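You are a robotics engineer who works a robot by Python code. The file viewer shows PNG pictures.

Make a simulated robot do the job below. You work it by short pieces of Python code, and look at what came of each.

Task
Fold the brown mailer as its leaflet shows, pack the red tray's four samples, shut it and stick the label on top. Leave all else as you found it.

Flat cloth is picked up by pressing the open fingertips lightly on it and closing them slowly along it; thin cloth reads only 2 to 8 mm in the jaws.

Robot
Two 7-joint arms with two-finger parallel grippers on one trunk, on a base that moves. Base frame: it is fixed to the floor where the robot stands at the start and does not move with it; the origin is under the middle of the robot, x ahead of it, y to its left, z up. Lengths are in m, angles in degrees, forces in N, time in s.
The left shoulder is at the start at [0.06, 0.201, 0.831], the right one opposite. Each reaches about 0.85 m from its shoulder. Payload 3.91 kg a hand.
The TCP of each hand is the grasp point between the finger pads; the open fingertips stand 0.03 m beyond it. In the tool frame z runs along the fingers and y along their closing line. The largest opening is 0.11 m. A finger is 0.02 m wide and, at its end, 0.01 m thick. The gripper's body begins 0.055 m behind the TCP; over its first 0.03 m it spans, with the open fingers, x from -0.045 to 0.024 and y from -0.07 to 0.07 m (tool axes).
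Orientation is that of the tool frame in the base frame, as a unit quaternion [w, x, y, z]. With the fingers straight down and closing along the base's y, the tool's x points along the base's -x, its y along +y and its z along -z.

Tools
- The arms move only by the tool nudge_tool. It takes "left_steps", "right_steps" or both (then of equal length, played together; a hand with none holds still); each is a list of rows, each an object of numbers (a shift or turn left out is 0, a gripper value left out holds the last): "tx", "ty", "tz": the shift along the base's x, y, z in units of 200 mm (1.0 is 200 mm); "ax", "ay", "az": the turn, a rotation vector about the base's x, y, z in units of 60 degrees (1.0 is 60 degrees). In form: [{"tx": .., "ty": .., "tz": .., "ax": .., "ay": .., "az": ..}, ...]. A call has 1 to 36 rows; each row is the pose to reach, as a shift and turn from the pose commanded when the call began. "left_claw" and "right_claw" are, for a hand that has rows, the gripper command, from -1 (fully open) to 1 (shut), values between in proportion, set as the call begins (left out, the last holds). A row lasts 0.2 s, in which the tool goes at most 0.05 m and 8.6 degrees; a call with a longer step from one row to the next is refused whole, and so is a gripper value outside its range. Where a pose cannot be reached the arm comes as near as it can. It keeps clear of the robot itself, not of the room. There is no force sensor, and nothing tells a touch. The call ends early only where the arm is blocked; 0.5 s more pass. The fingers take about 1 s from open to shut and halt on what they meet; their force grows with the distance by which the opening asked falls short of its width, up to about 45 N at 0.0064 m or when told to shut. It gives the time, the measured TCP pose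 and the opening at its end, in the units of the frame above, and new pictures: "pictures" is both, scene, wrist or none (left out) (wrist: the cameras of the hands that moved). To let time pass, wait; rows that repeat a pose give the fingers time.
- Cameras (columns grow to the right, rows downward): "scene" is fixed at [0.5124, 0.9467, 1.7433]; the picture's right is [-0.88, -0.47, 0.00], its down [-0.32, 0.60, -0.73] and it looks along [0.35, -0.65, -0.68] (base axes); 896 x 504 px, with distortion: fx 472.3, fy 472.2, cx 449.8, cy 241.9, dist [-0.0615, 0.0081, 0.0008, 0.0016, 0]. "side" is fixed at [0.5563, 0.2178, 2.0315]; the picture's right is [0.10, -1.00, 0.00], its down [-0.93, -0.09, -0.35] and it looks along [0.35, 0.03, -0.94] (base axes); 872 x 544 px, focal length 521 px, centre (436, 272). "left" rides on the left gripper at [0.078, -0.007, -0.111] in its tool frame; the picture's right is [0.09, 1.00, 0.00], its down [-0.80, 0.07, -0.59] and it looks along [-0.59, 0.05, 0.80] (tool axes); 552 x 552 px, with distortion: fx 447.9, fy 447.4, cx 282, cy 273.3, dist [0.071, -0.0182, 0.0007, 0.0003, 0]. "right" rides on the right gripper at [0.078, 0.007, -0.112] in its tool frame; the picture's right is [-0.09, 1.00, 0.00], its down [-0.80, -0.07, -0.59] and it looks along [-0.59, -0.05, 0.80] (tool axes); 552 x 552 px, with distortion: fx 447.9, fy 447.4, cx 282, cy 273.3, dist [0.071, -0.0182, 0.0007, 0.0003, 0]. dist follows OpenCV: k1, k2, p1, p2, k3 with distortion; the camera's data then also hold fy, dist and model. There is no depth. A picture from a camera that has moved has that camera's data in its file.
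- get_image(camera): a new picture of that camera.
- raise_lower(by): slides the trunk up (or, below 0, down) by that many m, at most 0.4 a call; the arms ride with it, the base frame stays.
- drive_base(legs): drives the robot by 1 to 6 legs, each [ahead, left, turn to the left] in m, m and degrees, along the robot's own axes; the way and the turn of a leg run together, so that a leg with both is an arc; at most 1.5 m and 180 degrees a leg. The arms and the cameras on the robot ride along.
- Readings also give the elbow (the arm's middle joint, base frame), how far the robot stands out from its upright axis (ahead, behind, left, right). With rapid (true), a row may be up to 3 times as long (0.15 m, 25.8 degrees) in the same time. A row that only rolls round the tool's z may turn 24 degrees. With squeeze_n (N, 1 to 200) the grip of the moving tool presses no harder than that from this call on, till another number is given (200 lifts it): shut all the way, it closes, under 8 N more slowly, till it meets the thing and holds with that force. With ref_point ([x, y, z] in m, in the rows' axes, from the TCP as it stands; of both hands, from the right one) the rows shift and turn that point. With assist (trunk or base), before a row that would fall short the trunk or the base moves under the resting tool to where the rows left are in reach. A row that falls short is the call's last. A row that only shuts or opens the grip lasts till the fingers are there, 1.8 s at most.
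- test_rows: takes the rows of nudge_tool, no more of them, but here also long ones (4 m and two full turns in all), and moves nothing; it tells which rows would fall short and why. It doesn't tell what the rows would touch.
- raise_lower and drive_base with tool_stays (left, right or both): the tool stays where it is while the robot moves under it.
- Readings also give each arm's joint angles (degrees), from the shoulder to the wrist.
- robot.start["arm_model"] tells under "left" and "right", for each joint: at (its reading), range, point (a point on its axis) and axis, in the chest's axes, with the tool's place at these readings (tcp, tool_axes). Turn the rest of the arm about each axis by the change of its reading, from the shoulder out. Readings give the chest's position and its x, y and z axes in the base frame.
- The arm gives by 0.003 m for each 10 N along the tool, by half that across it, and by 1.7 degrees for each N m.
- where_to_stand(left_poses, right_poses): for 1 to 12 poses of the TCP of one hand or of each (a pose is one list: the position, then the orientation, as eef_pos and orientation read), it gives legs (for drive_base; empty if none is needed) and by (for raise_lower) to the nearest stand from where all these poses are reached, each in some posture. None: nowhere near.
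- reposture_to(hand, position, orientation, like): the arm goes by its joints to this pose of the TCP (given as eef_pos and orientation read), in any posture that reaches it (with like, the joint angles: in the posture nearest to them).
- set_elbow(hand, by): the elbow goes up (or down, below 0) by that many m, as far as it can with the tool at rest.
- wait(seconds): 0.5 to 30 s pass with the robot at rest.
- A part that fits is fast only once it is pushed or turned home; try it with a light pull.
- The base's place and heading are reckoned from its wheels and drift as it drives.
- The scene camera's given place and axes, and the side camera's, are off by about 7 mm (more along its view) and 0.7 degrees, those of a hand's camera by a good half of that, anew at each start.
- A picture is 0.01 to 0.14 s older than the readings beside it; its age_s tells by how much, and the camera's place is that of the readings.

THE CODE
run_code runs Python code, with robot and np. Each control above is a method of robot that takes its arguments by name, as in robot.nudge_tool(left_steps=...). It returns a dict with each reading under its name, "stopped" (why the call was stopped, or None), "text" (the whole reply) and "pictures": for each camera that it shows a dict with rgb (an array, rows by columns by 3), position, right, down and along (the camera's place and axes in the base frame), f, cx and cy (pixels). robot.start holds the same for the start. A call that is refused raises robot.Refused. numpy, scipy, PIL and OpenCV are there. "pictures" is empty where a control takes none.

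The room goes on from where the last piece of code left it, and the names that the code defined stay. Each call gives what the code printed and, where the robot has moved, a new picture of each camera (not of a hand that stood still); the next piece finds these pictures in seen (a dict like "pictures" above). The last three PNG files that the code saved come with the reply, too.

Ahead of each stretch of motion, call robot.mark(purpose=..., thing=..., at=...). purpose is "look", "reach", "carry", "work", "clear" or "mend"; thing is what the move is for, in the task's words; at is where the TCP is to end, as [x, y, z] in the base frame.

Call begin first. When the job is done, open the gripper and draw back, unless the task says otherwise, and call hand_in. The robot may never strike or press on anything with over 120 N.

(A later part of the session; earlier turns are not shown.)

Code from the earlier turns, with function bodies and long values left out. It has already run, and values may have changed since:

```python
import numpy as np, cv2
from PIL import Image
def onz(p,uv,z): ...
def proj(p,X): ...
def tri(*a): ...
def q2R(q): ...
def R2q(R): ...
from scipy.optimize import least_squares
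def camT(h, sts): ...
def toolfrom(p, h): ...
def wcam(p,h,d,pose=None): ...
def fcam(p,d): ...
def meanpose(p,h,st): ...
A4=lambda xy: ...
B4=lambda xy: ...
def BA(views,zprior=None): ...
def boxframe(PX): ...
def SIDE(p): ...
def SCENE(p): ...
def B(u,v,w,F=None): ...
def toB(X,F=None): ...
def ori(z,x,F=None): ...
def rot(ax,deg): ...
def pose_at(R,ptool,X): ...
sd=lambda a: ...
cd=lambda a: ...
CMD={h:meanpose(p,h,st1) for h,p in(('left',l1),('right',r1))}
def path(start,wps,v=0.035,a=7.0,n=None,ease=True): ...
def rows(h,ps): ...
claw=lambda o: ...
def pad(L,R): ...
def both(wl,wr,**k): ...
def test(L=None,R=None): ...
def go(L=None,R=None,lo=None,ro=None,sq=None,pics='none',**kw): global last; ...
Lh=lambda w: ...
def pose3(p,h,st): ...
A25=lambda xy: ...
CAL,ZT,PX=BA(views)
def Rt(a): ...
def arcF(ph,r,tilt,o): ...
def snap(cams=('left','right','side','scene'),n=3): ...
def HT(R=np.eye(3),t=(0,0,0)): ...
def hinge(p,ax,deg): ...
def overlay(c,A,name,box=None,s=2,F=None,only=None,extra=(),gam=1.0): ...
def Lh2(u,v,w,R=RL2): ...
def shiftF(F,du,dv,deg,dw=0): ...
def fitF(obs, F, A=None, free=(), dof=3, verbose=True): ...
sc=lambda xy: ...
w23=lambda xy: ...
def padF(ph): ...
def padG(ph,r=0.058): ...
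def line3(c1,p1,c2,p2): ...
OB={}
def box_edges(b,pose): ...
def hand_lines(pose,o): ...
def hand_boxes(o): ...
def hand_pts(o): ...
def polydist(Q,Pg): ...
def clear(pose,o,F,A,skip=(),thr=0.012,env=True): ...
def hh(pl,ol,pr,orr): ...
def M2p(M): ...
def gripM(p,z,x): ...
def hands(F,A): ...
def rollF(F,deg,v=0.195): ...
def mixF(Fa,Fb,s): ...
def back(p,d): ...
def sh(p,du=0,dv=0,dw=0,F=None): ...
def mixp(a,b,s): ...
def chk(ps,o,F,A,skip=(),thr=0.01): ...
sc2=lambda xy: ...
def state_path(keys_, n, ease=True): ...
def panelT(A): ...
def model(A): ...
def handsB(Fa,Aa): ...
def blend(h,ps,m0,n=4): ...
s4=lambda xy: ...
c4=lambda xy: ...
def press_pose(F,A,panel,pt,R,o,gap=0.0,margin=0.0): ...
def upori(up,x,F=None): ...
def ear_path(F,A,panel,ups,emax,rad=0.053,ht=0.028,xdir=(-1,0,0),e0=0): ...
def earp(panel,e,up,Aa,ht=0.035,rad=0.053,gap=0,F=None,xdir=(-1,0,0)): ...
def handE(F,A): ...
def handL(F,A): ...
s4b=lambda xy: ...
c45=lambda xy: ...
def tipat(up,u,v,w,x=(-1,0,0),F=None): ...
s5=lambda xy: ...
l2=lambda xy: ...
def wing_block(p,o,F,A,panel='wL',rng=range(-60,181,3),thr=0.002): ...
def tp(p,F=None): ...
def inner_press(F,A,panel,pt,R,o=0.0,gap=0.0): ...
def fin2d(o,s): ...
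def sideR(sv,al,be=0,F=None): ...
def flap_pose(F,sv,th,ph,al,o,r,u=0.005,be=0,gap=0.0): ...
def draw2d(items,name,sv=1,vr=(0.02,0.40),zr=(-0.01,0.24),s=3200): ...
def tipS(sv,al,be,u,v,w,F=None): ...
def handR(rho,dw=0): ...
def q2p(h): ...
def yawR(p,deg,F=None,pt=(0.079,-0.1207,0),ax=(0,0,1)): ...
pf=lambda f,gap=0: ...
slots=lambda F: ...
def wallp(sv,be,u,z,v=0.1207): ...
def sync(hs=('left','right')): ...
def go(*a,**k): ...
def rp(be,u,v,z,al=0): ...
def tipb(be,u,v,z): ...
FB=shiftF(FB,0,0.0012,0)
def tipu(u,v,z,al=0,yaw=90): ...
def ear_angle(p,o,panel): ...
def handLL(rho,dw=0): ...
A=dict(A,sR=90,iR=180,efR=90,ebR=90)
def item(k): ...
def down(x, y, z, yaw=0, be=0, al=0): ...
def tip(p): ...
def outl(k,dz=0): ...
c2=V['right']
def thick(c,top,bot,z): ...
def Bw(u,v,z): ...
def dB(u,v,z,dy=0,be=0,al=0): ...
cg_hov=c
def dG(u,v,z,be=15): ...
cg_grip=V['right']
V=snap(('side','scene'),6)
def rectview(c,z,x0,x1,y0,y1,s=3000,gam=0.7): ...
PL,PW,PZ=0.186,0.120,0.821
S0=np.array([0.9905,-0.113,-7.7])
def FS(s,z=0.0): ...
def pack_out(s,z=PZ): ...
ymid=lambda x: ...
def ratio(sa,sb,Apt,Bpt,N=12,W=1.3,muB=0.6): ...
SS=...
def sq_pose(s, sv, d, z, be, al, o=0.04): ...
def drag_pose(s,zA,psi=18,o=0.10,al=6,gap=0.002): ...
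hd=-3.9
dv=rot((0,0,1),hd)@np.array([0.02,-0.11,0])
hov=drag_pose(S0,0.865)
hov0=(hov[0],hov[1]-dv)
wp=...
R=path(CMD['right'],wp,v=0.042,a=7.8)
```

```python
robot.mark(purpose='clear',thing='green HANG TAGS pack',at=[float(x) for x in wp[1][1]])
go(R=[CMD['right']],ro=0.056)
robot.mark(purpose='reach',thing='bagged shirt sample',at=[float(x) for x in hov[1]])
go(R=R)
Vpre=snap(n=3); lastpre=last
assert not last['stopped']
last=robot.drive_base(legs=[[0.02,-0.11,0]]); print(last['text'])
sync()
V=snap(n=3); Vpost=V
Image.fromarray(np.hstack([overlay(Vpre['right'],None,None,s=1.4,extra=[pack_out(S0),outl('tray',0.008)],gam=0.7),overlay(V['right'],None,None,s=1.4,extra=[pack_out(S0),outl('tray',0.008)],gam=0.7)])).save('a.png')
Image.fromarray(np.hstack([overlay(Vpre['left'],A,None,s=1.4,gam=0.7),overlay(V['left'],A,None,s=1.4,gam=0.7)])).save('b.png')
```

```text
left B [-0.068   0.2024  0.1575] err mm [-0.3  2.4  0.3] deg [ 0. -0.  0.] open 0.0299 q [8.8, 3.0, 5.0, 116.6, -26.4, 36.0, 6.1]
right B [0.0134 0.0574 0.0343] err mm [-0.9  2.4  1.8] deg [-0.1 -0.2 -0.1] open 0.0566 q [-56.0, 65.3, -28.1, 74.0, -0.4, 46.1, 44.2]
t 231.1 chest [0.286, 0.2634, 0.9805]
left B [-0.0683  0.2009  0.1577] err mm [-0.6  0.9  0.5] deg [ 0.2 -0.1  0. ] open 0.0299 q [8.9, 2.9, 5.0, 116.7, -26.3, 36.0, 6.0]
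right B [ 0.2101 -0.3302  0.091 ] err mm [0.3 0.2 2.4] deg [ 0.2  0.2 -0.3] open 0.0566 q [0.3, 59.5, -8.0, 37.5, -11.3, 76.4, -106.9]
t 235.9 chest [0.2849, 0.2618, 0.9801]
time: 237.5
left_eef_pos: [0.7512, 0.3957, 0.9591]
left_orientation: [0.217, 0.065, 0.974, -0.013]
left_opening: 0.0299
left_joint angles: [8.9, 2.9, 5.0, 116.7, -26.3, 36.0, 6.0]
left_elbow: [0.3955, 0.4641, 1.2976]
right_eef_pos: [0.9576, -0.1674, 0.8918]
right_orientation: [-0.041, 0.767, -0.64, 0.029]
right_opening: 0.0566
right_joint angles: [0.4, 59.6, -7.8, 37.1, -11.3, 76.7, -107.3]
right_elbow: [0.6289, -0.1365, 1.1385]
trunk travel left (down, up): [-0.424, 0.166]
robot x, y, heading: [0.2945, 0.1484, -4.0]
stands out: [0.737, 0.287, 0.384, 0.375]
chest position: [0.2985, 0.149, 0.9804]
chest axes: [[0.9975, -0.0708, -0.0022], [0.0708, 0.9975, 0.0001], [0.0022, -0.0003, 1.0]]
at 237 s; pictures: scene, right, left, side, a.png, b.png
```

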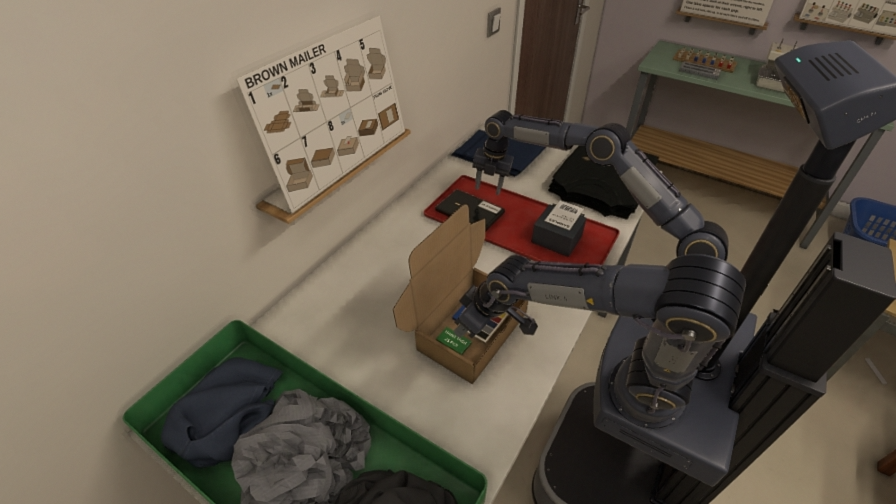

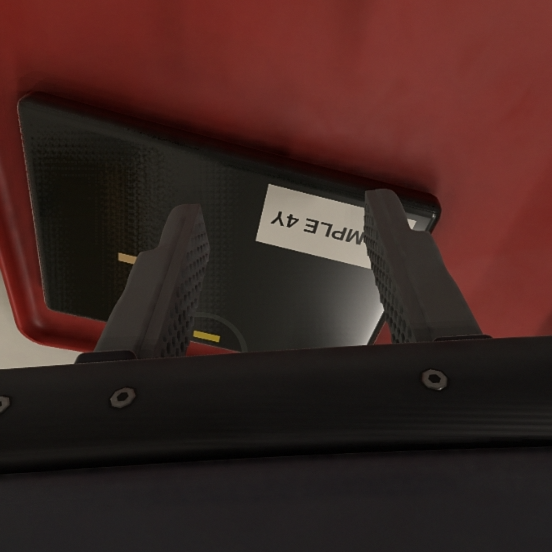

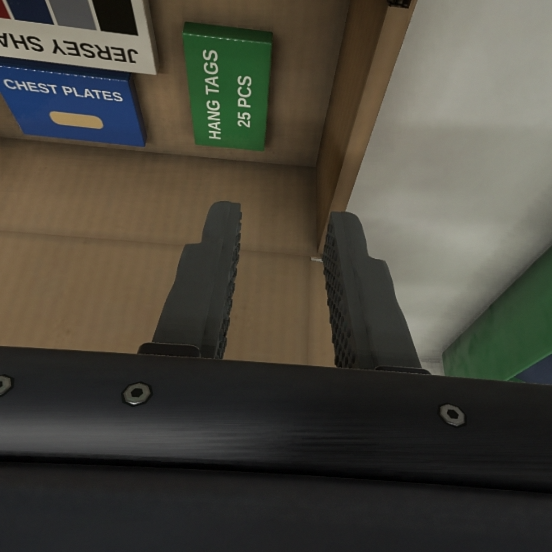

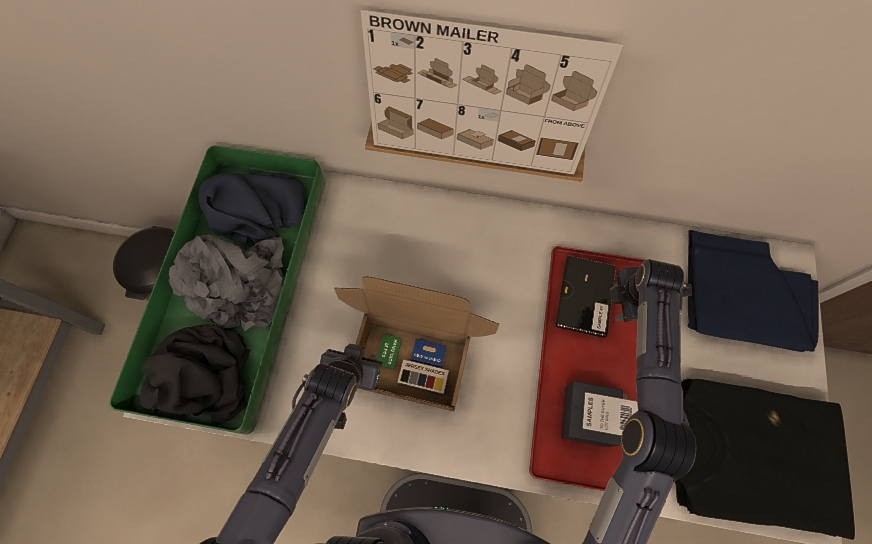

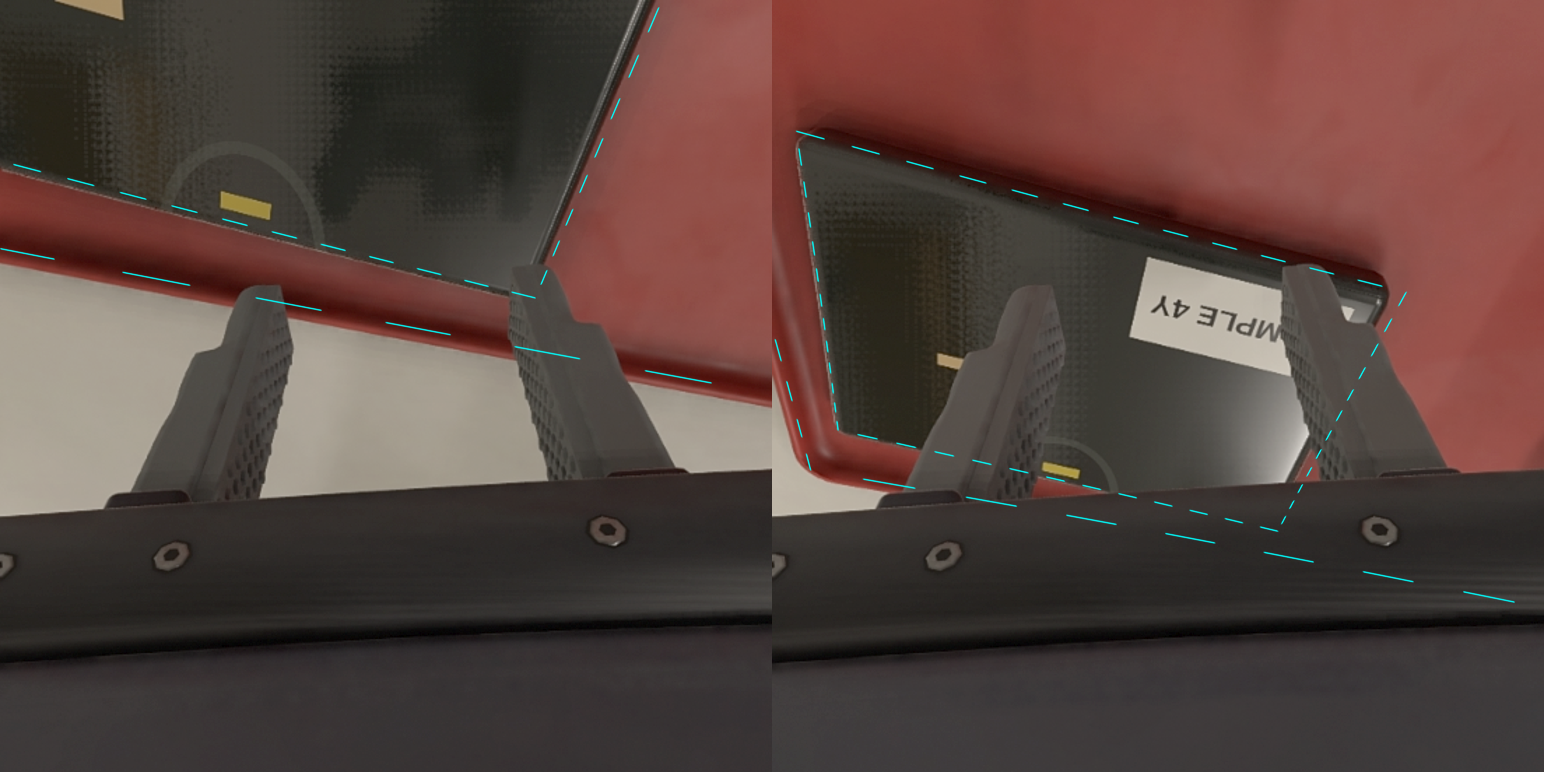

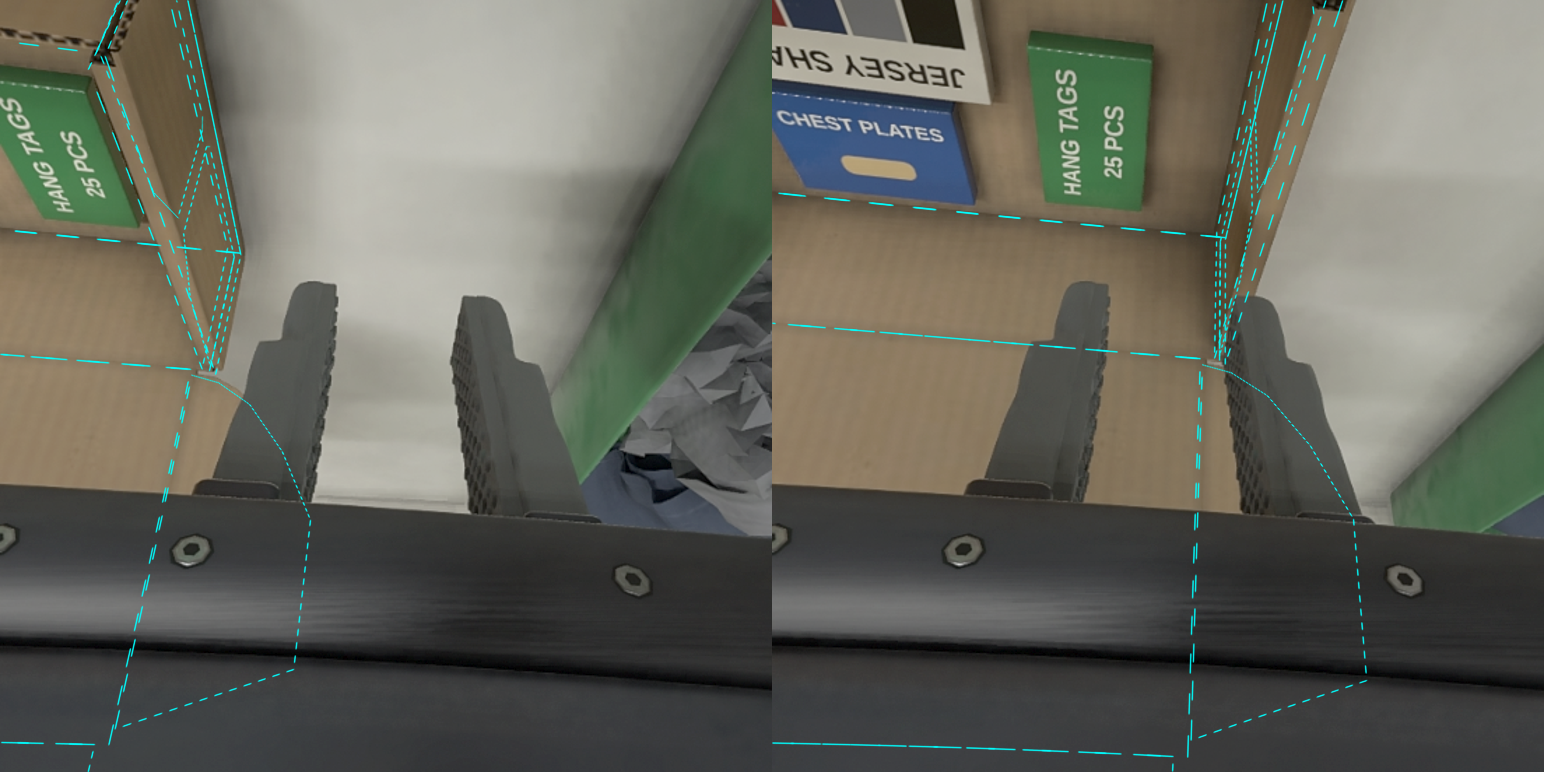

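```python
a=rectview(Vpre['right'],0.821,0.87,1.12,-0.21,0.0,3600,0.6); b=rectview(Vpost['right'],0.821,0.87,1.12,-0.21,0.0,3600,0.6)
Image.fromarray(np.hstack([a,b])).save('a.png')
for pa,pb in [((221,191),(1044-772,461)),((272,206),(1080-772,468)),((270,220),(1078-772,478)),((220,206),(1042-772,472))]:
    print(tri((Vpre['right'],np.array(pa)/1.4),(Vpost['right'],np.array(pb)/1.4)))
for pa,pb,z in [((139,227),(1141-772,210),0.810),((86,77),(1153-772,58),0.81),((212,374),(1222-772,363),0.875)]:
    print(toB(onz(Vpre['left'],np.array(pa)/1.4,z)),toB(onz(Vpost['left'],np.array(pb)/1.4,z)))
```

```text
(array([ 1.0063, -0.0626,  0.8202]), [0.0005, 0.0005])
(array([ 0.9916, -0.059 ,  0.818 ]), [0.0006, 0.0006])
(array([ 0.9919, -0.0555,  0.8203]), [0.0007, 0.0007])
(array([ 1.0063, -0.059 ,  0.8229]), [0.0007, 0.0007])
[0.0568 0.0799 0.009 ] [0.0569 0.0806 0.009 ]
[-0.0231  0.0826  0.009 ] [-0.0176  0.0815  0.009 ]
[0.0812 0.1222 0.074 ] [0.0805 0.1226 0.074 ]
at 237 s; pictures: a.png
```

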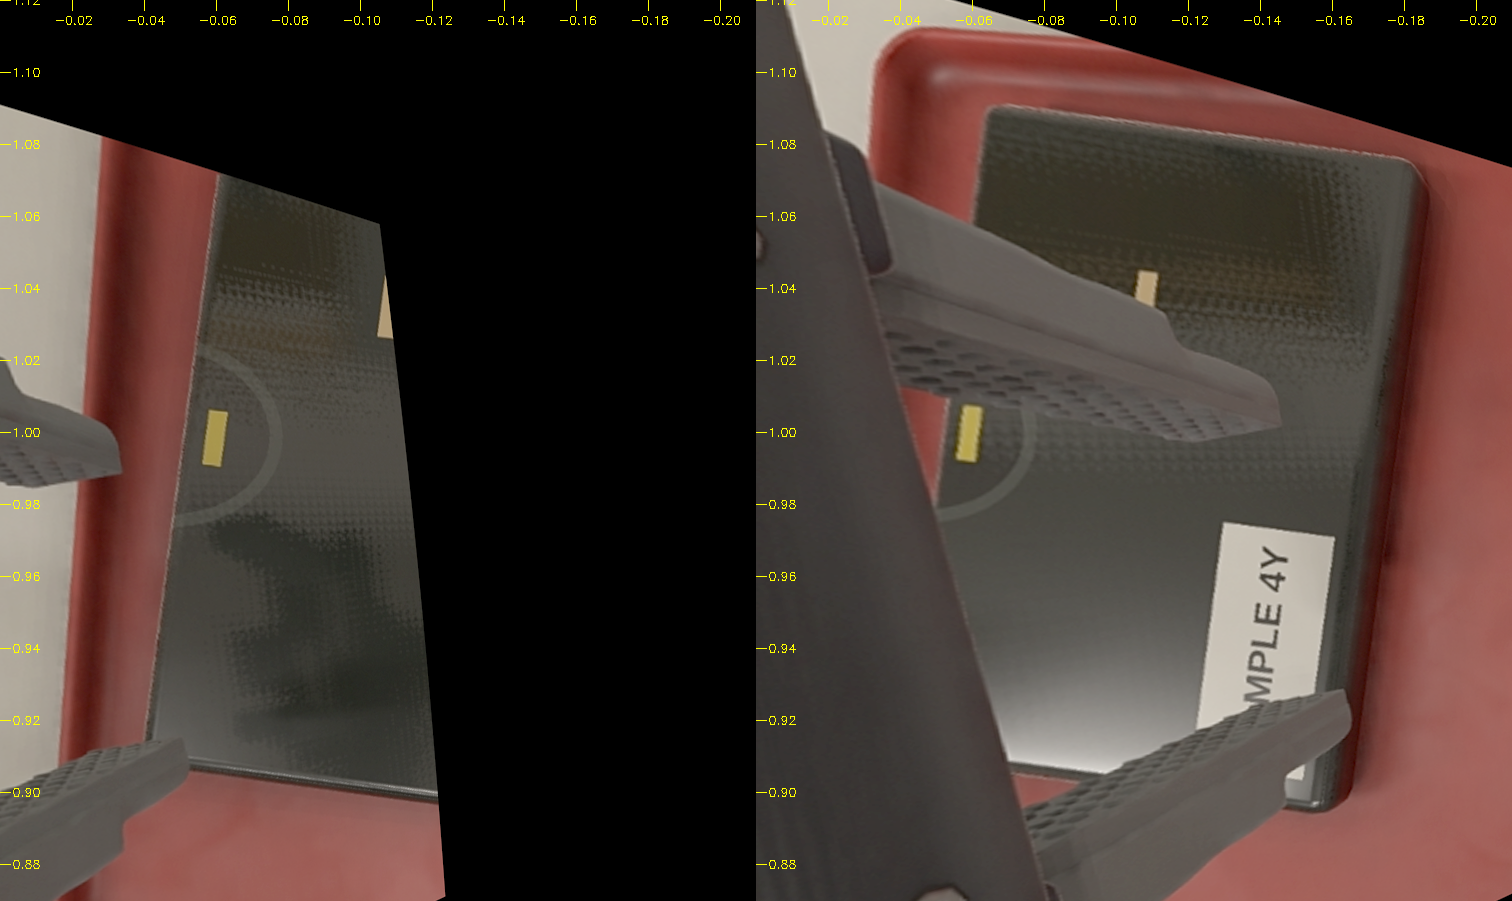

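```python
PL,PW,PZ=0.185,0.1215,0.8205
S0=np.array([0.993,-0.1105,-7.6])
ymid=lambda x:-0.1445-0.068*(x-1.0)
zA=0.8145
g=drag_pose(S0,zA,gap=0.003)
R=path(CMD['right'],[drag_pose(S0,0.84,gap=0.005)],n=6,ease=False)+[drag_pose(S0,0.831,gap=0.004),drag_pose(S0,0.823,gap=0.003),drag_pose(S0,0.818,gap=0.003),g]
SS=[S0,np.array([0.957,-0.130,-11]),np.array([0.934,-0.139,-23]),np.array([0.927,ymid(0.927),-41]),np.array([0.917,ymid(0.917),-62]),np.array([0.900,ymid(0.9),-82]),np.array([0.882,ymid(0.882),-92]),np.array([0.872,ymid(0.872),-95])]
D=path(g,[drag_pose(s,zA,gap=0.003) for s in SS[1:]],v=0.016,a=6)
test(R=R+D); print(len(D))
for p in D[::3]+[D[-1]]: print({k:v for k,v in clear(p,0.10,FB,None,thr=0.015).items() if 'disp' in k})
robot.mark(purpose='reach',thing='bagged shirt sample',at=[float(x) for x in g[1]])
go(R=R,ro=0.10)
V=snap(('right',),3); cA=V['right']; pA=q2p('right'); overlay(cA,None,'a.png',s=1.8,gam=0.6,extra=[pack_out(S0)])
print('A inner edge',pA[1]+pA[0]@np.array([0,-0.05,0.03]),'B',pA[1]+pA[0]@np.array([0,0.055,0.03]))
```

```text
29 rows: every row is in reach
19
{}
{}
{}
{}
{}
{}
{}
{}
left B [-0.0419  0.0916  0.159 ] err mm [-0.6  1.1  3.1] deg [-0.1 -0.  -0. ] open 0.0299 q [8.9, 3.0, 5.0, 116.6, -26.3, 36.0, 6.0]
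right B [ 0.2378 -0.4383  0.0448] err mm [-1.4 -0.4  6.7] deg [ 0.1 -0.8 -0. ] open 0.0995 q [1.4, 61.5, -7.8, 42.0, -11.8, 68.8, -106.7]
t 239.8 chest [0.2973, 0.1497, 0.9801]
A inner edge [ 1.0099 -0.1559  0.822 ] B [ 0.9074 -0.1747  0.8095]
at 240 s; pictures: scene, right, side, a.png
```

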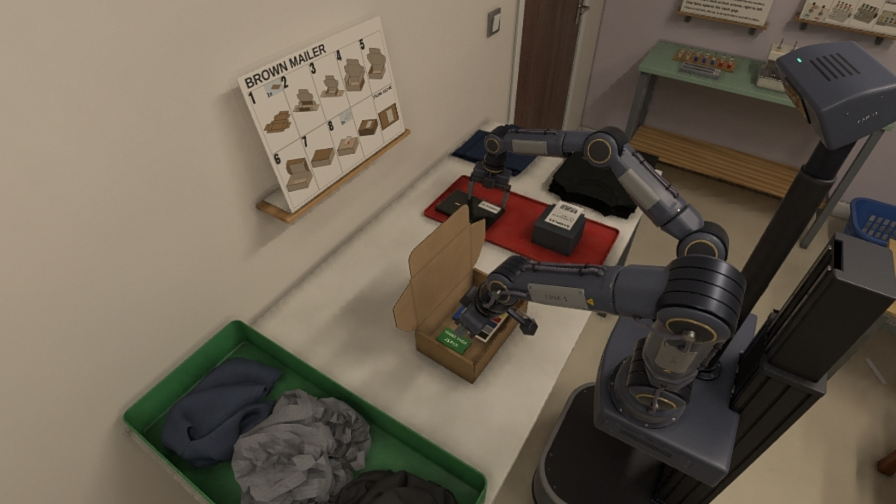

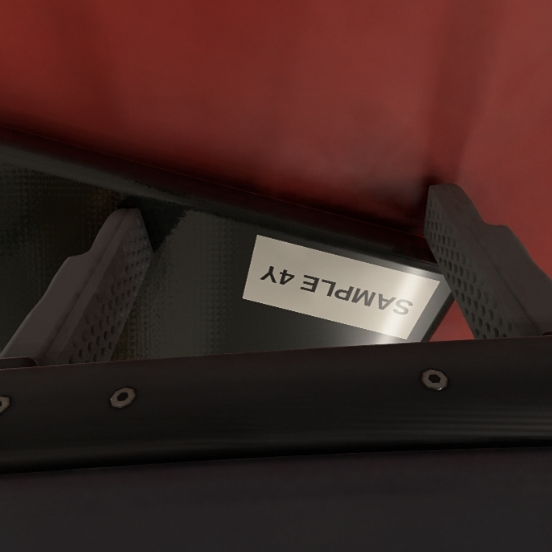

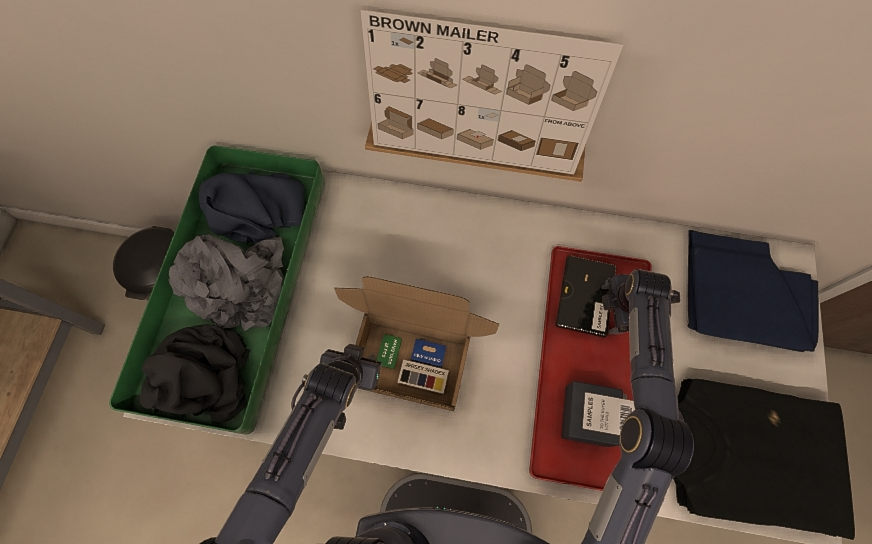

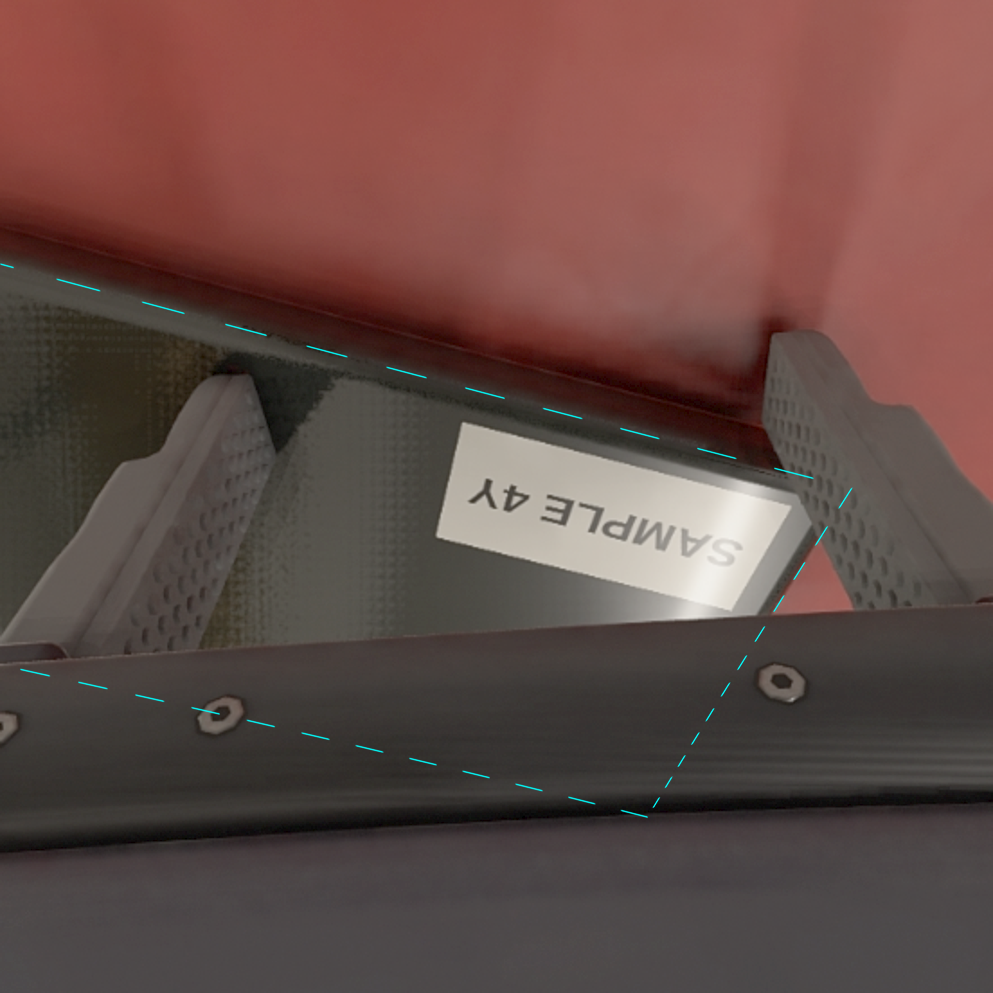

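```python
lab_px=np.array([(462,422),(791,505),(731,610),(436,537)])/1.8
def toS(X,s): M=FS(s); return (np.atleast_2d(X)-M[:3,3])@M[:3,:3]
LABS=toS(np.array([onz(cA,p,PZ) for p in lab_px]),S0); print(LABS.round(4))
def lab_out(s): M=FS(s); P=LABS@M[:3,:3].T+M[:3,3]; return np.r_[P,P[:1]]
D1=path(g,[drag_pose(s,zA,gap=0.003) for s in SS[1:4]],v=0.016,a=6)
robot.mark(purpose='work',thing='bagged shirt sample (turn it lengthwise on the tray)',at=[float(x) for x in D[-1][1]])
go(R=D1)
V=snap(('right','side'),3); overlay(V['right'],None,'a.png',s=1.6,gam=0.6,extra=[pack_out(SS[3]),lab_out(SS[3])])
overlay(V['side'],None,'b.png',(520,230,700,470),4,extra=[pack_out(SS[3]),outl('tray'),outl('disp')],gam=0.7)
```

```text
[[-0.0165 -0.0525  0.8205]
 [-0.0843 -0.053   0.8205]
 [-0.0845 -0.0219  0.8205]
 [-0.0167 -0.0212  0.8205]]
left B [-0.0417  0.0918  0.159 ] err mm [-0.4  1.4  3.1] deg [-0.1 -0.  -0. ] open 0.0299 q [8.9, 3.0, 5.0, 116.6, -26.3, 36.0, 6.0]
right B [ 0.1508 -0.4505  0.0438] err mm [1.2 0.8 5.7] deg [-0.4 -1.1  0.4] open 0.0998 q [-6.4, 46.1, -18.2, 74.4, -10.8, 52.0, -72.1]
t 242.1 chest [0.2974, 0.1498, 0.98]
at 242 s; pictures: scene, right, side, a.png, b.png
```

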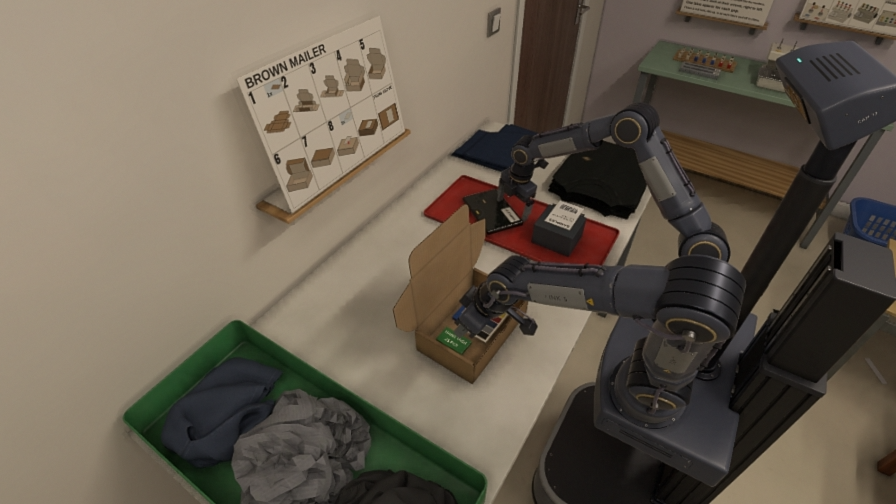

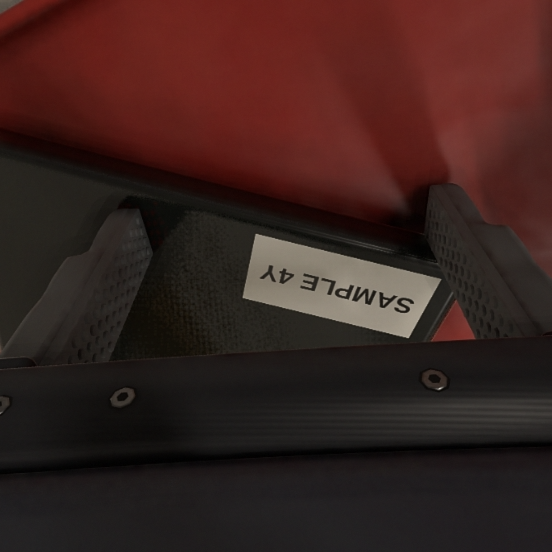

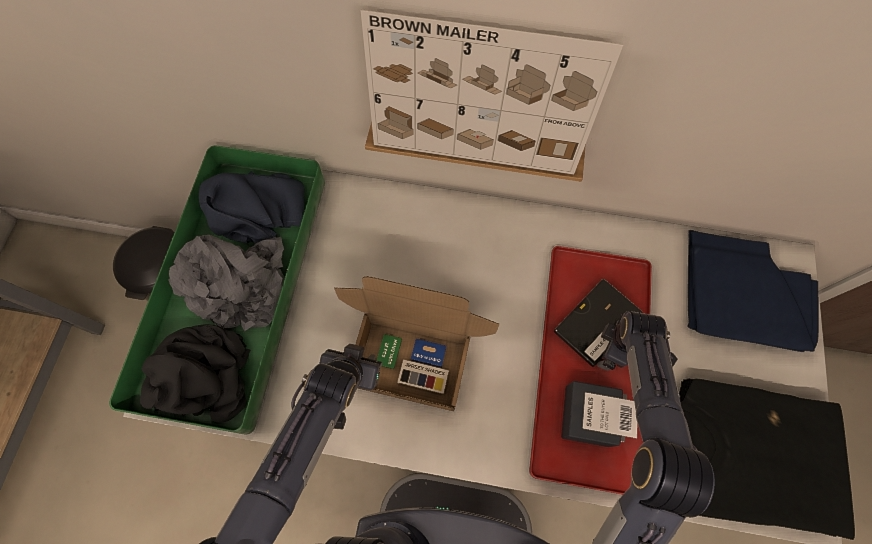

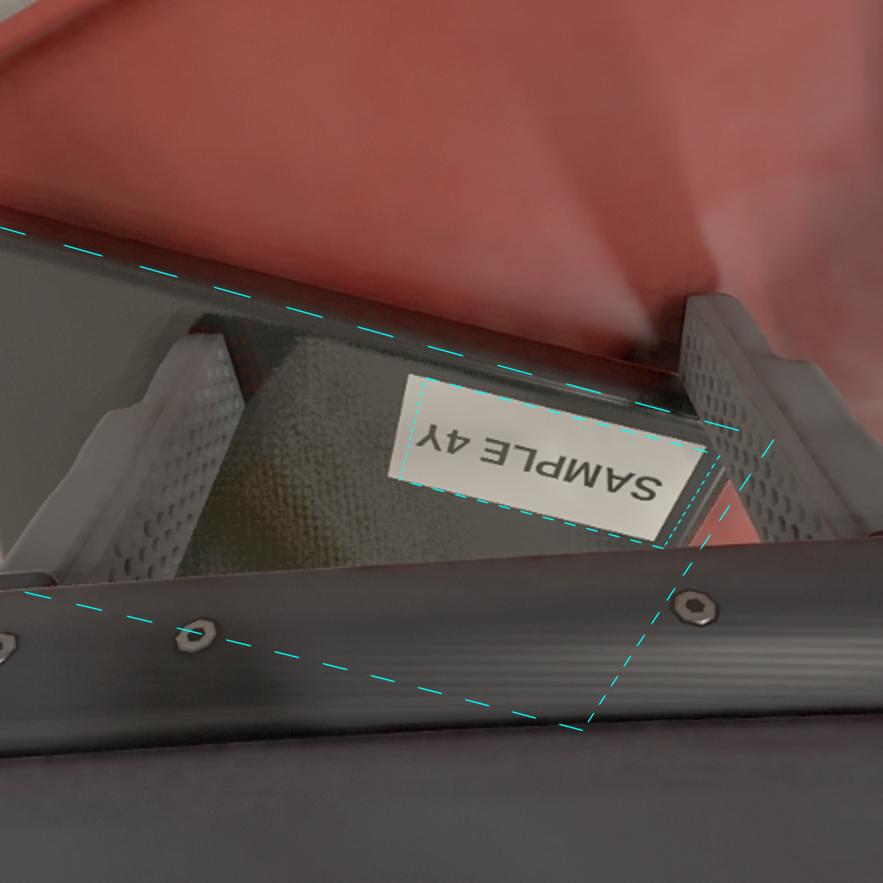

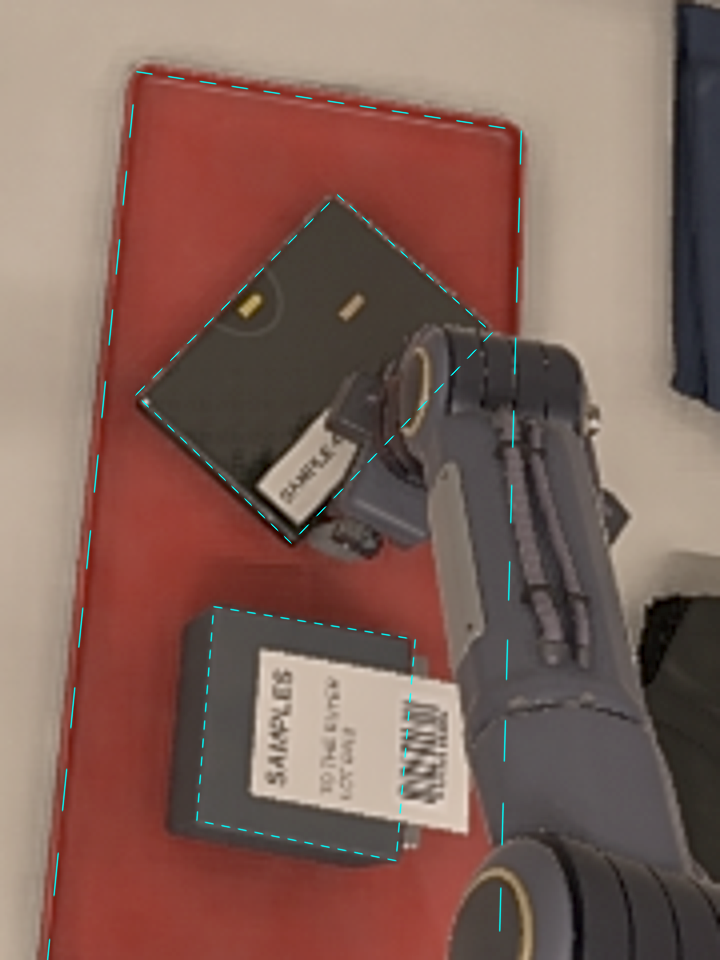

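```python
SS2=[s+np.array([0,0.002,0]) for s in SS[4:]]; SS2[-1][2]=-96.5; SS2[-2][2]=-93
D2=path(CMD['right'],[drag_pose(s,zA,gap=0.003) for s in SS2],v=0.016,a=6.5)
test(R=D2)
go(R=D2)
V=snap(('right','side'),3); overlay(V['right'],None,'a.png',s=1.6,gam=0.6,extra=[pack_out(SS2[-1]),lab_out(SS2[-1])])
overlay(V['side'],None,'b.png',(520,230,700,470),4,extra=[pack_out(SS2[-1]),outl('tray'),outl('disp')],gam=0.7)
```

```text
11 rows: every row is in reach
left B [-0.0417  0.0919  0.1589] err mm [-0.4  1.5  3. ] deg [-0.2  0.1 -0.2] open 0.0299 q [8.9, 3.0, 5.0, 116.6, -26.3, 36.0, 6.0]
right B [ 0.0914 -0.3926  0.0433] err mm [1.9 0.5 5.2] deg [-1.2 -0.7  0.4] open 0.0998 q [-27.4, 47.0, -36.1, 86.4, -2.0, 50.8, -13.8]
t 244.8 chest [0.2974, 0.1499, 0.9801]
at 245 s; pictures: scene, right, side, a.png, b.png
```

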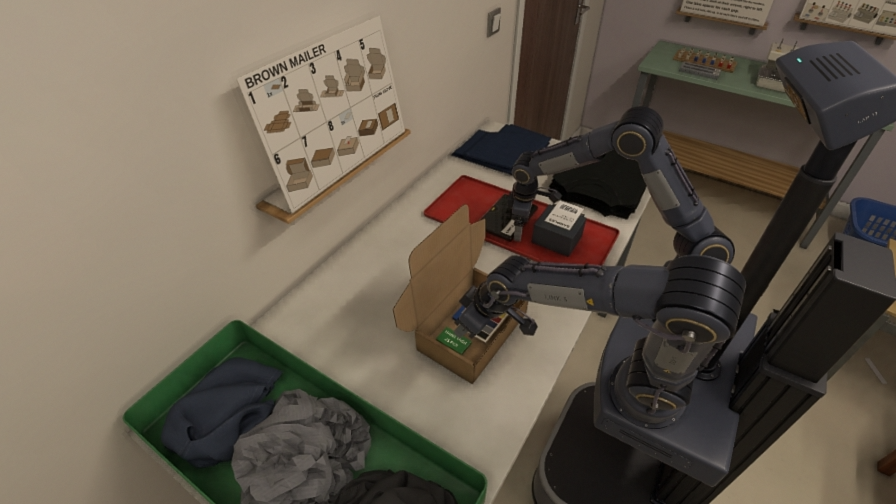

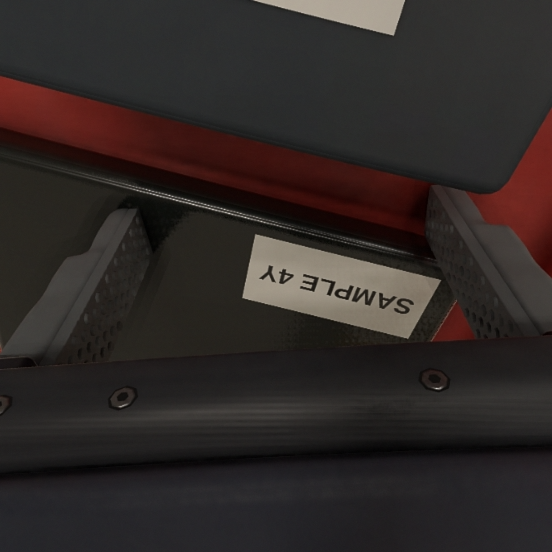

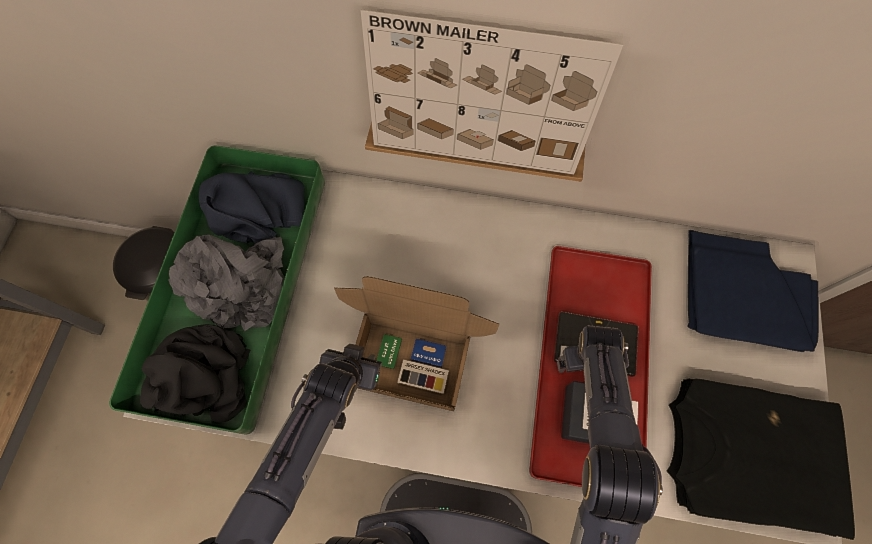

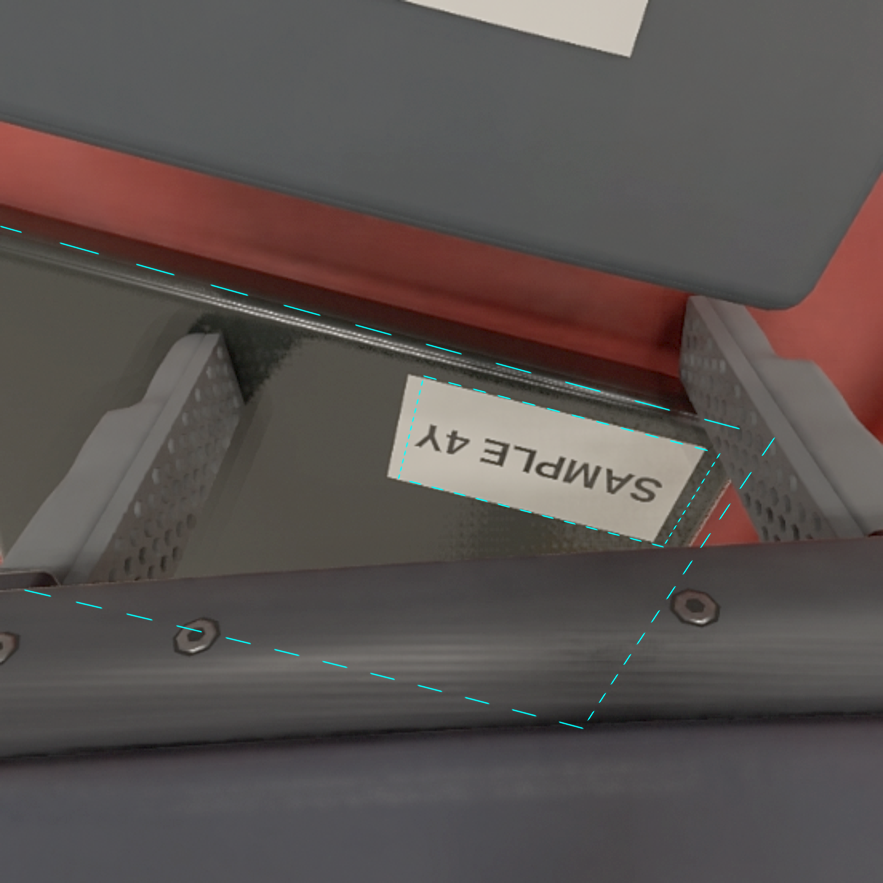

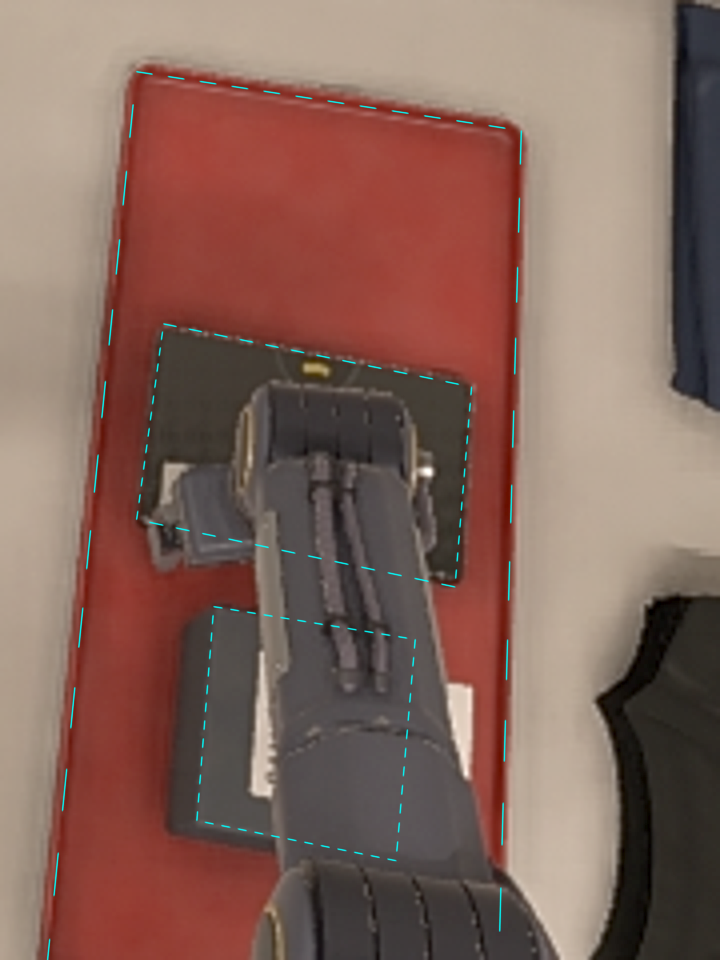

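```python
def fit_pack(obs,s0,z=PZ):
    def res(x):
        M=FS(x); P=LABS.copy(); P[:,2]=z; P=P@M[:3,:3].T+M[:3,3]
        return np.concatenate([proj(c,P[i])[0]-np.array(uv) for c,i,uv in obs])
    r=least_squares(res,s0,x_scale=[1e-3,1e-3,1]); print('pack',r.x.round(4),np.round(r.fun,1)); return r.x
cB=V['right']
S1=fit_pack([(cB,i,np.array(p)/1.6) for i,p in enumerate([(407,375),(705,448),(653,541),(387,477)])],SS2[-1])
print('label corner',onz(cB,np.array((631,57))/1.6,0.877),OB['label'][0])
sP=np.array([S1[0],S1[1],S1[2]+90])
BE,AL=10,3
hl=sq_pose(sP,1,PL/2+0.006,0.865,BE,AL); hr=sq_pose(sP,-1,PL/2+0.005,0.865,BE,AL)
p0=CMD['right']
wr=[(p0[0],p0[1]+np.array([-0.001,0,0.035])),mixp((p0[0],p0[1]+np.array([0,0,0.065])),(hr[0],hr[1]+np.array([0,0,0.02])),0.5),hr]
wl=[dB(-0.025,-0.08,0.135,0,20),dB(0.02,-0.24,0.125,0,15,2),dB(0.10,-0.29,0.095,0,12,3),hl]
L=path(CMD['left'],wl,v=0.04); R=path(p0,wr,n=10)
L,R=pad(L,R)
test(L,R); chk(L,0.04,FB,A,thr=0.03); chk(R[1:],0.1,FB,A,thr=0.012); print([hh(a,0.04,b,0.1) for a,b in zip(L,R)])
```

```text
pack [  0.8732  -0.136  -95.2532] [ 0.3 -0.2  0.1 -0.5 -0.2  0.4 -0.2  0.4]
label corner [ 0.7468 -0.0899  0.877 ] [ 0.7452 -0.0924  0.8779]
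15 rows: every row is in reach
[371, 342, 312, 299, 294, 285, 272, 259, 242, 220, 187, 162, 146, 141, 141]
at 245 s; pictures: scene, side
```

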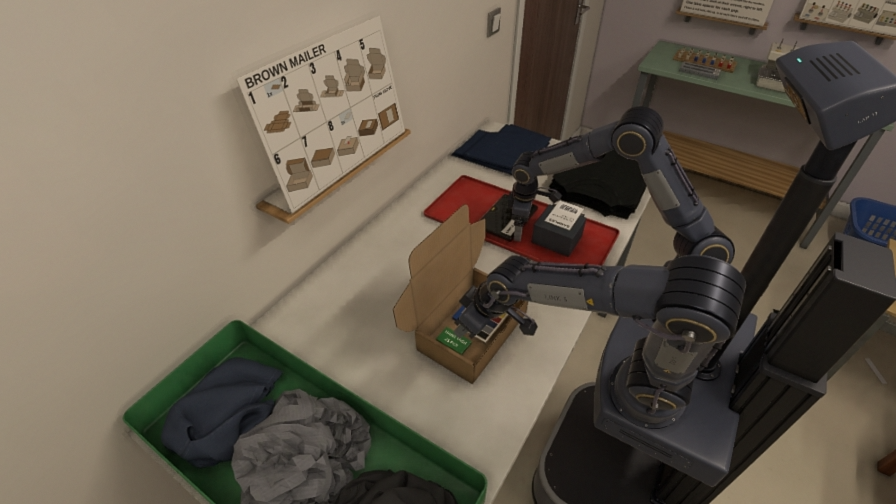

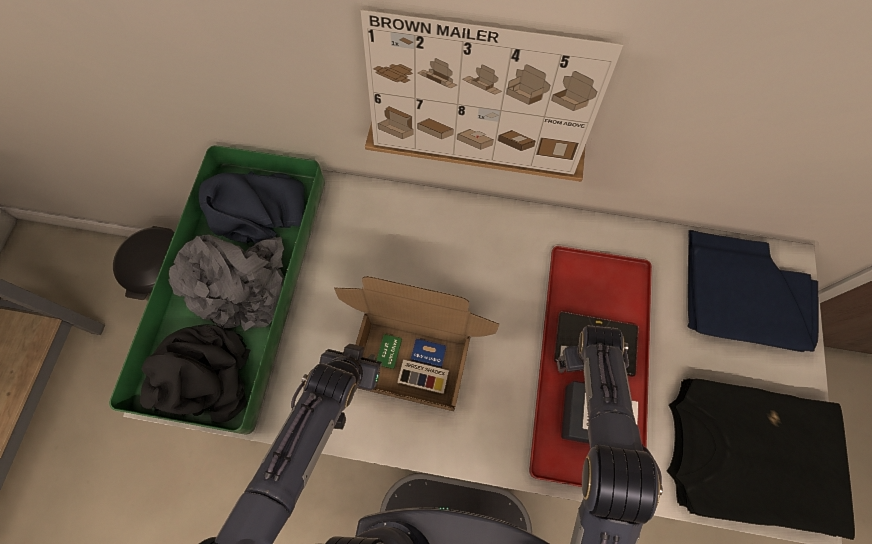

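```python
robot.mark(purpose='reach',thing='bagged shirt sample (one hand at each end)',at=[float(x) for x in sq_pose(sP,-1,PL/2,0.806,BE,AL)[1]])
go(L=L,R=R,lo=0.04,sq=200)
V=snap(n=3); Vh=V
Image.fromarray(np.hstack([overlay(V[h],None,None,s=1.4,extra=[pack_out(S1),lab_out(S1)],gam=0.6) for h in('right','left')])).save('a.png')
Image.fromarray(np.hstack([rectview(V['left'],PZ,0.78,0.97,-0.14,0.03,4000,0.6),rectview(V['right'],PZ,0.78,0.97,-0.31,-0.14,4000,0.6)])).save('b.png')
print(pack_out(S1).round(4), last['left_elbow'])
```

```text
left B [ 0.1391 -0.2916  0.0958] err mm [-0.5 -0.9  3.9] deg [0.1 0.2 0. ] open 0.0402 q [-26.7, 67.2, 17.3, 48.0, -37.7, 71.2, 45.3]
right B [ 0.1512 -0.5491  0.0936] err mm [0.9 0.4 1.7] deg [-0.2  0.2 -0.1] open 0.0993 q [-4.4, 42.1, -34.7, 69.1, 11.2, 58.5, -24.3]
t 248.9 chest [0.2995, 0.1492, 0.9803]
[[ 0.9252 -0.2337  0.821 ]
 [ 0.8042 -0.2226  0.821 ]
 [ 0.8211 -0.0383  0.821 ]
 [ 0.9421 -0.0495  0.821 ]
 [ 0.9252 -0.2337  0.821 ]] [0.6434, 0.2415, 1.153]
at 249 s; pictures: scene, right, left, side, a.png, b.png
```

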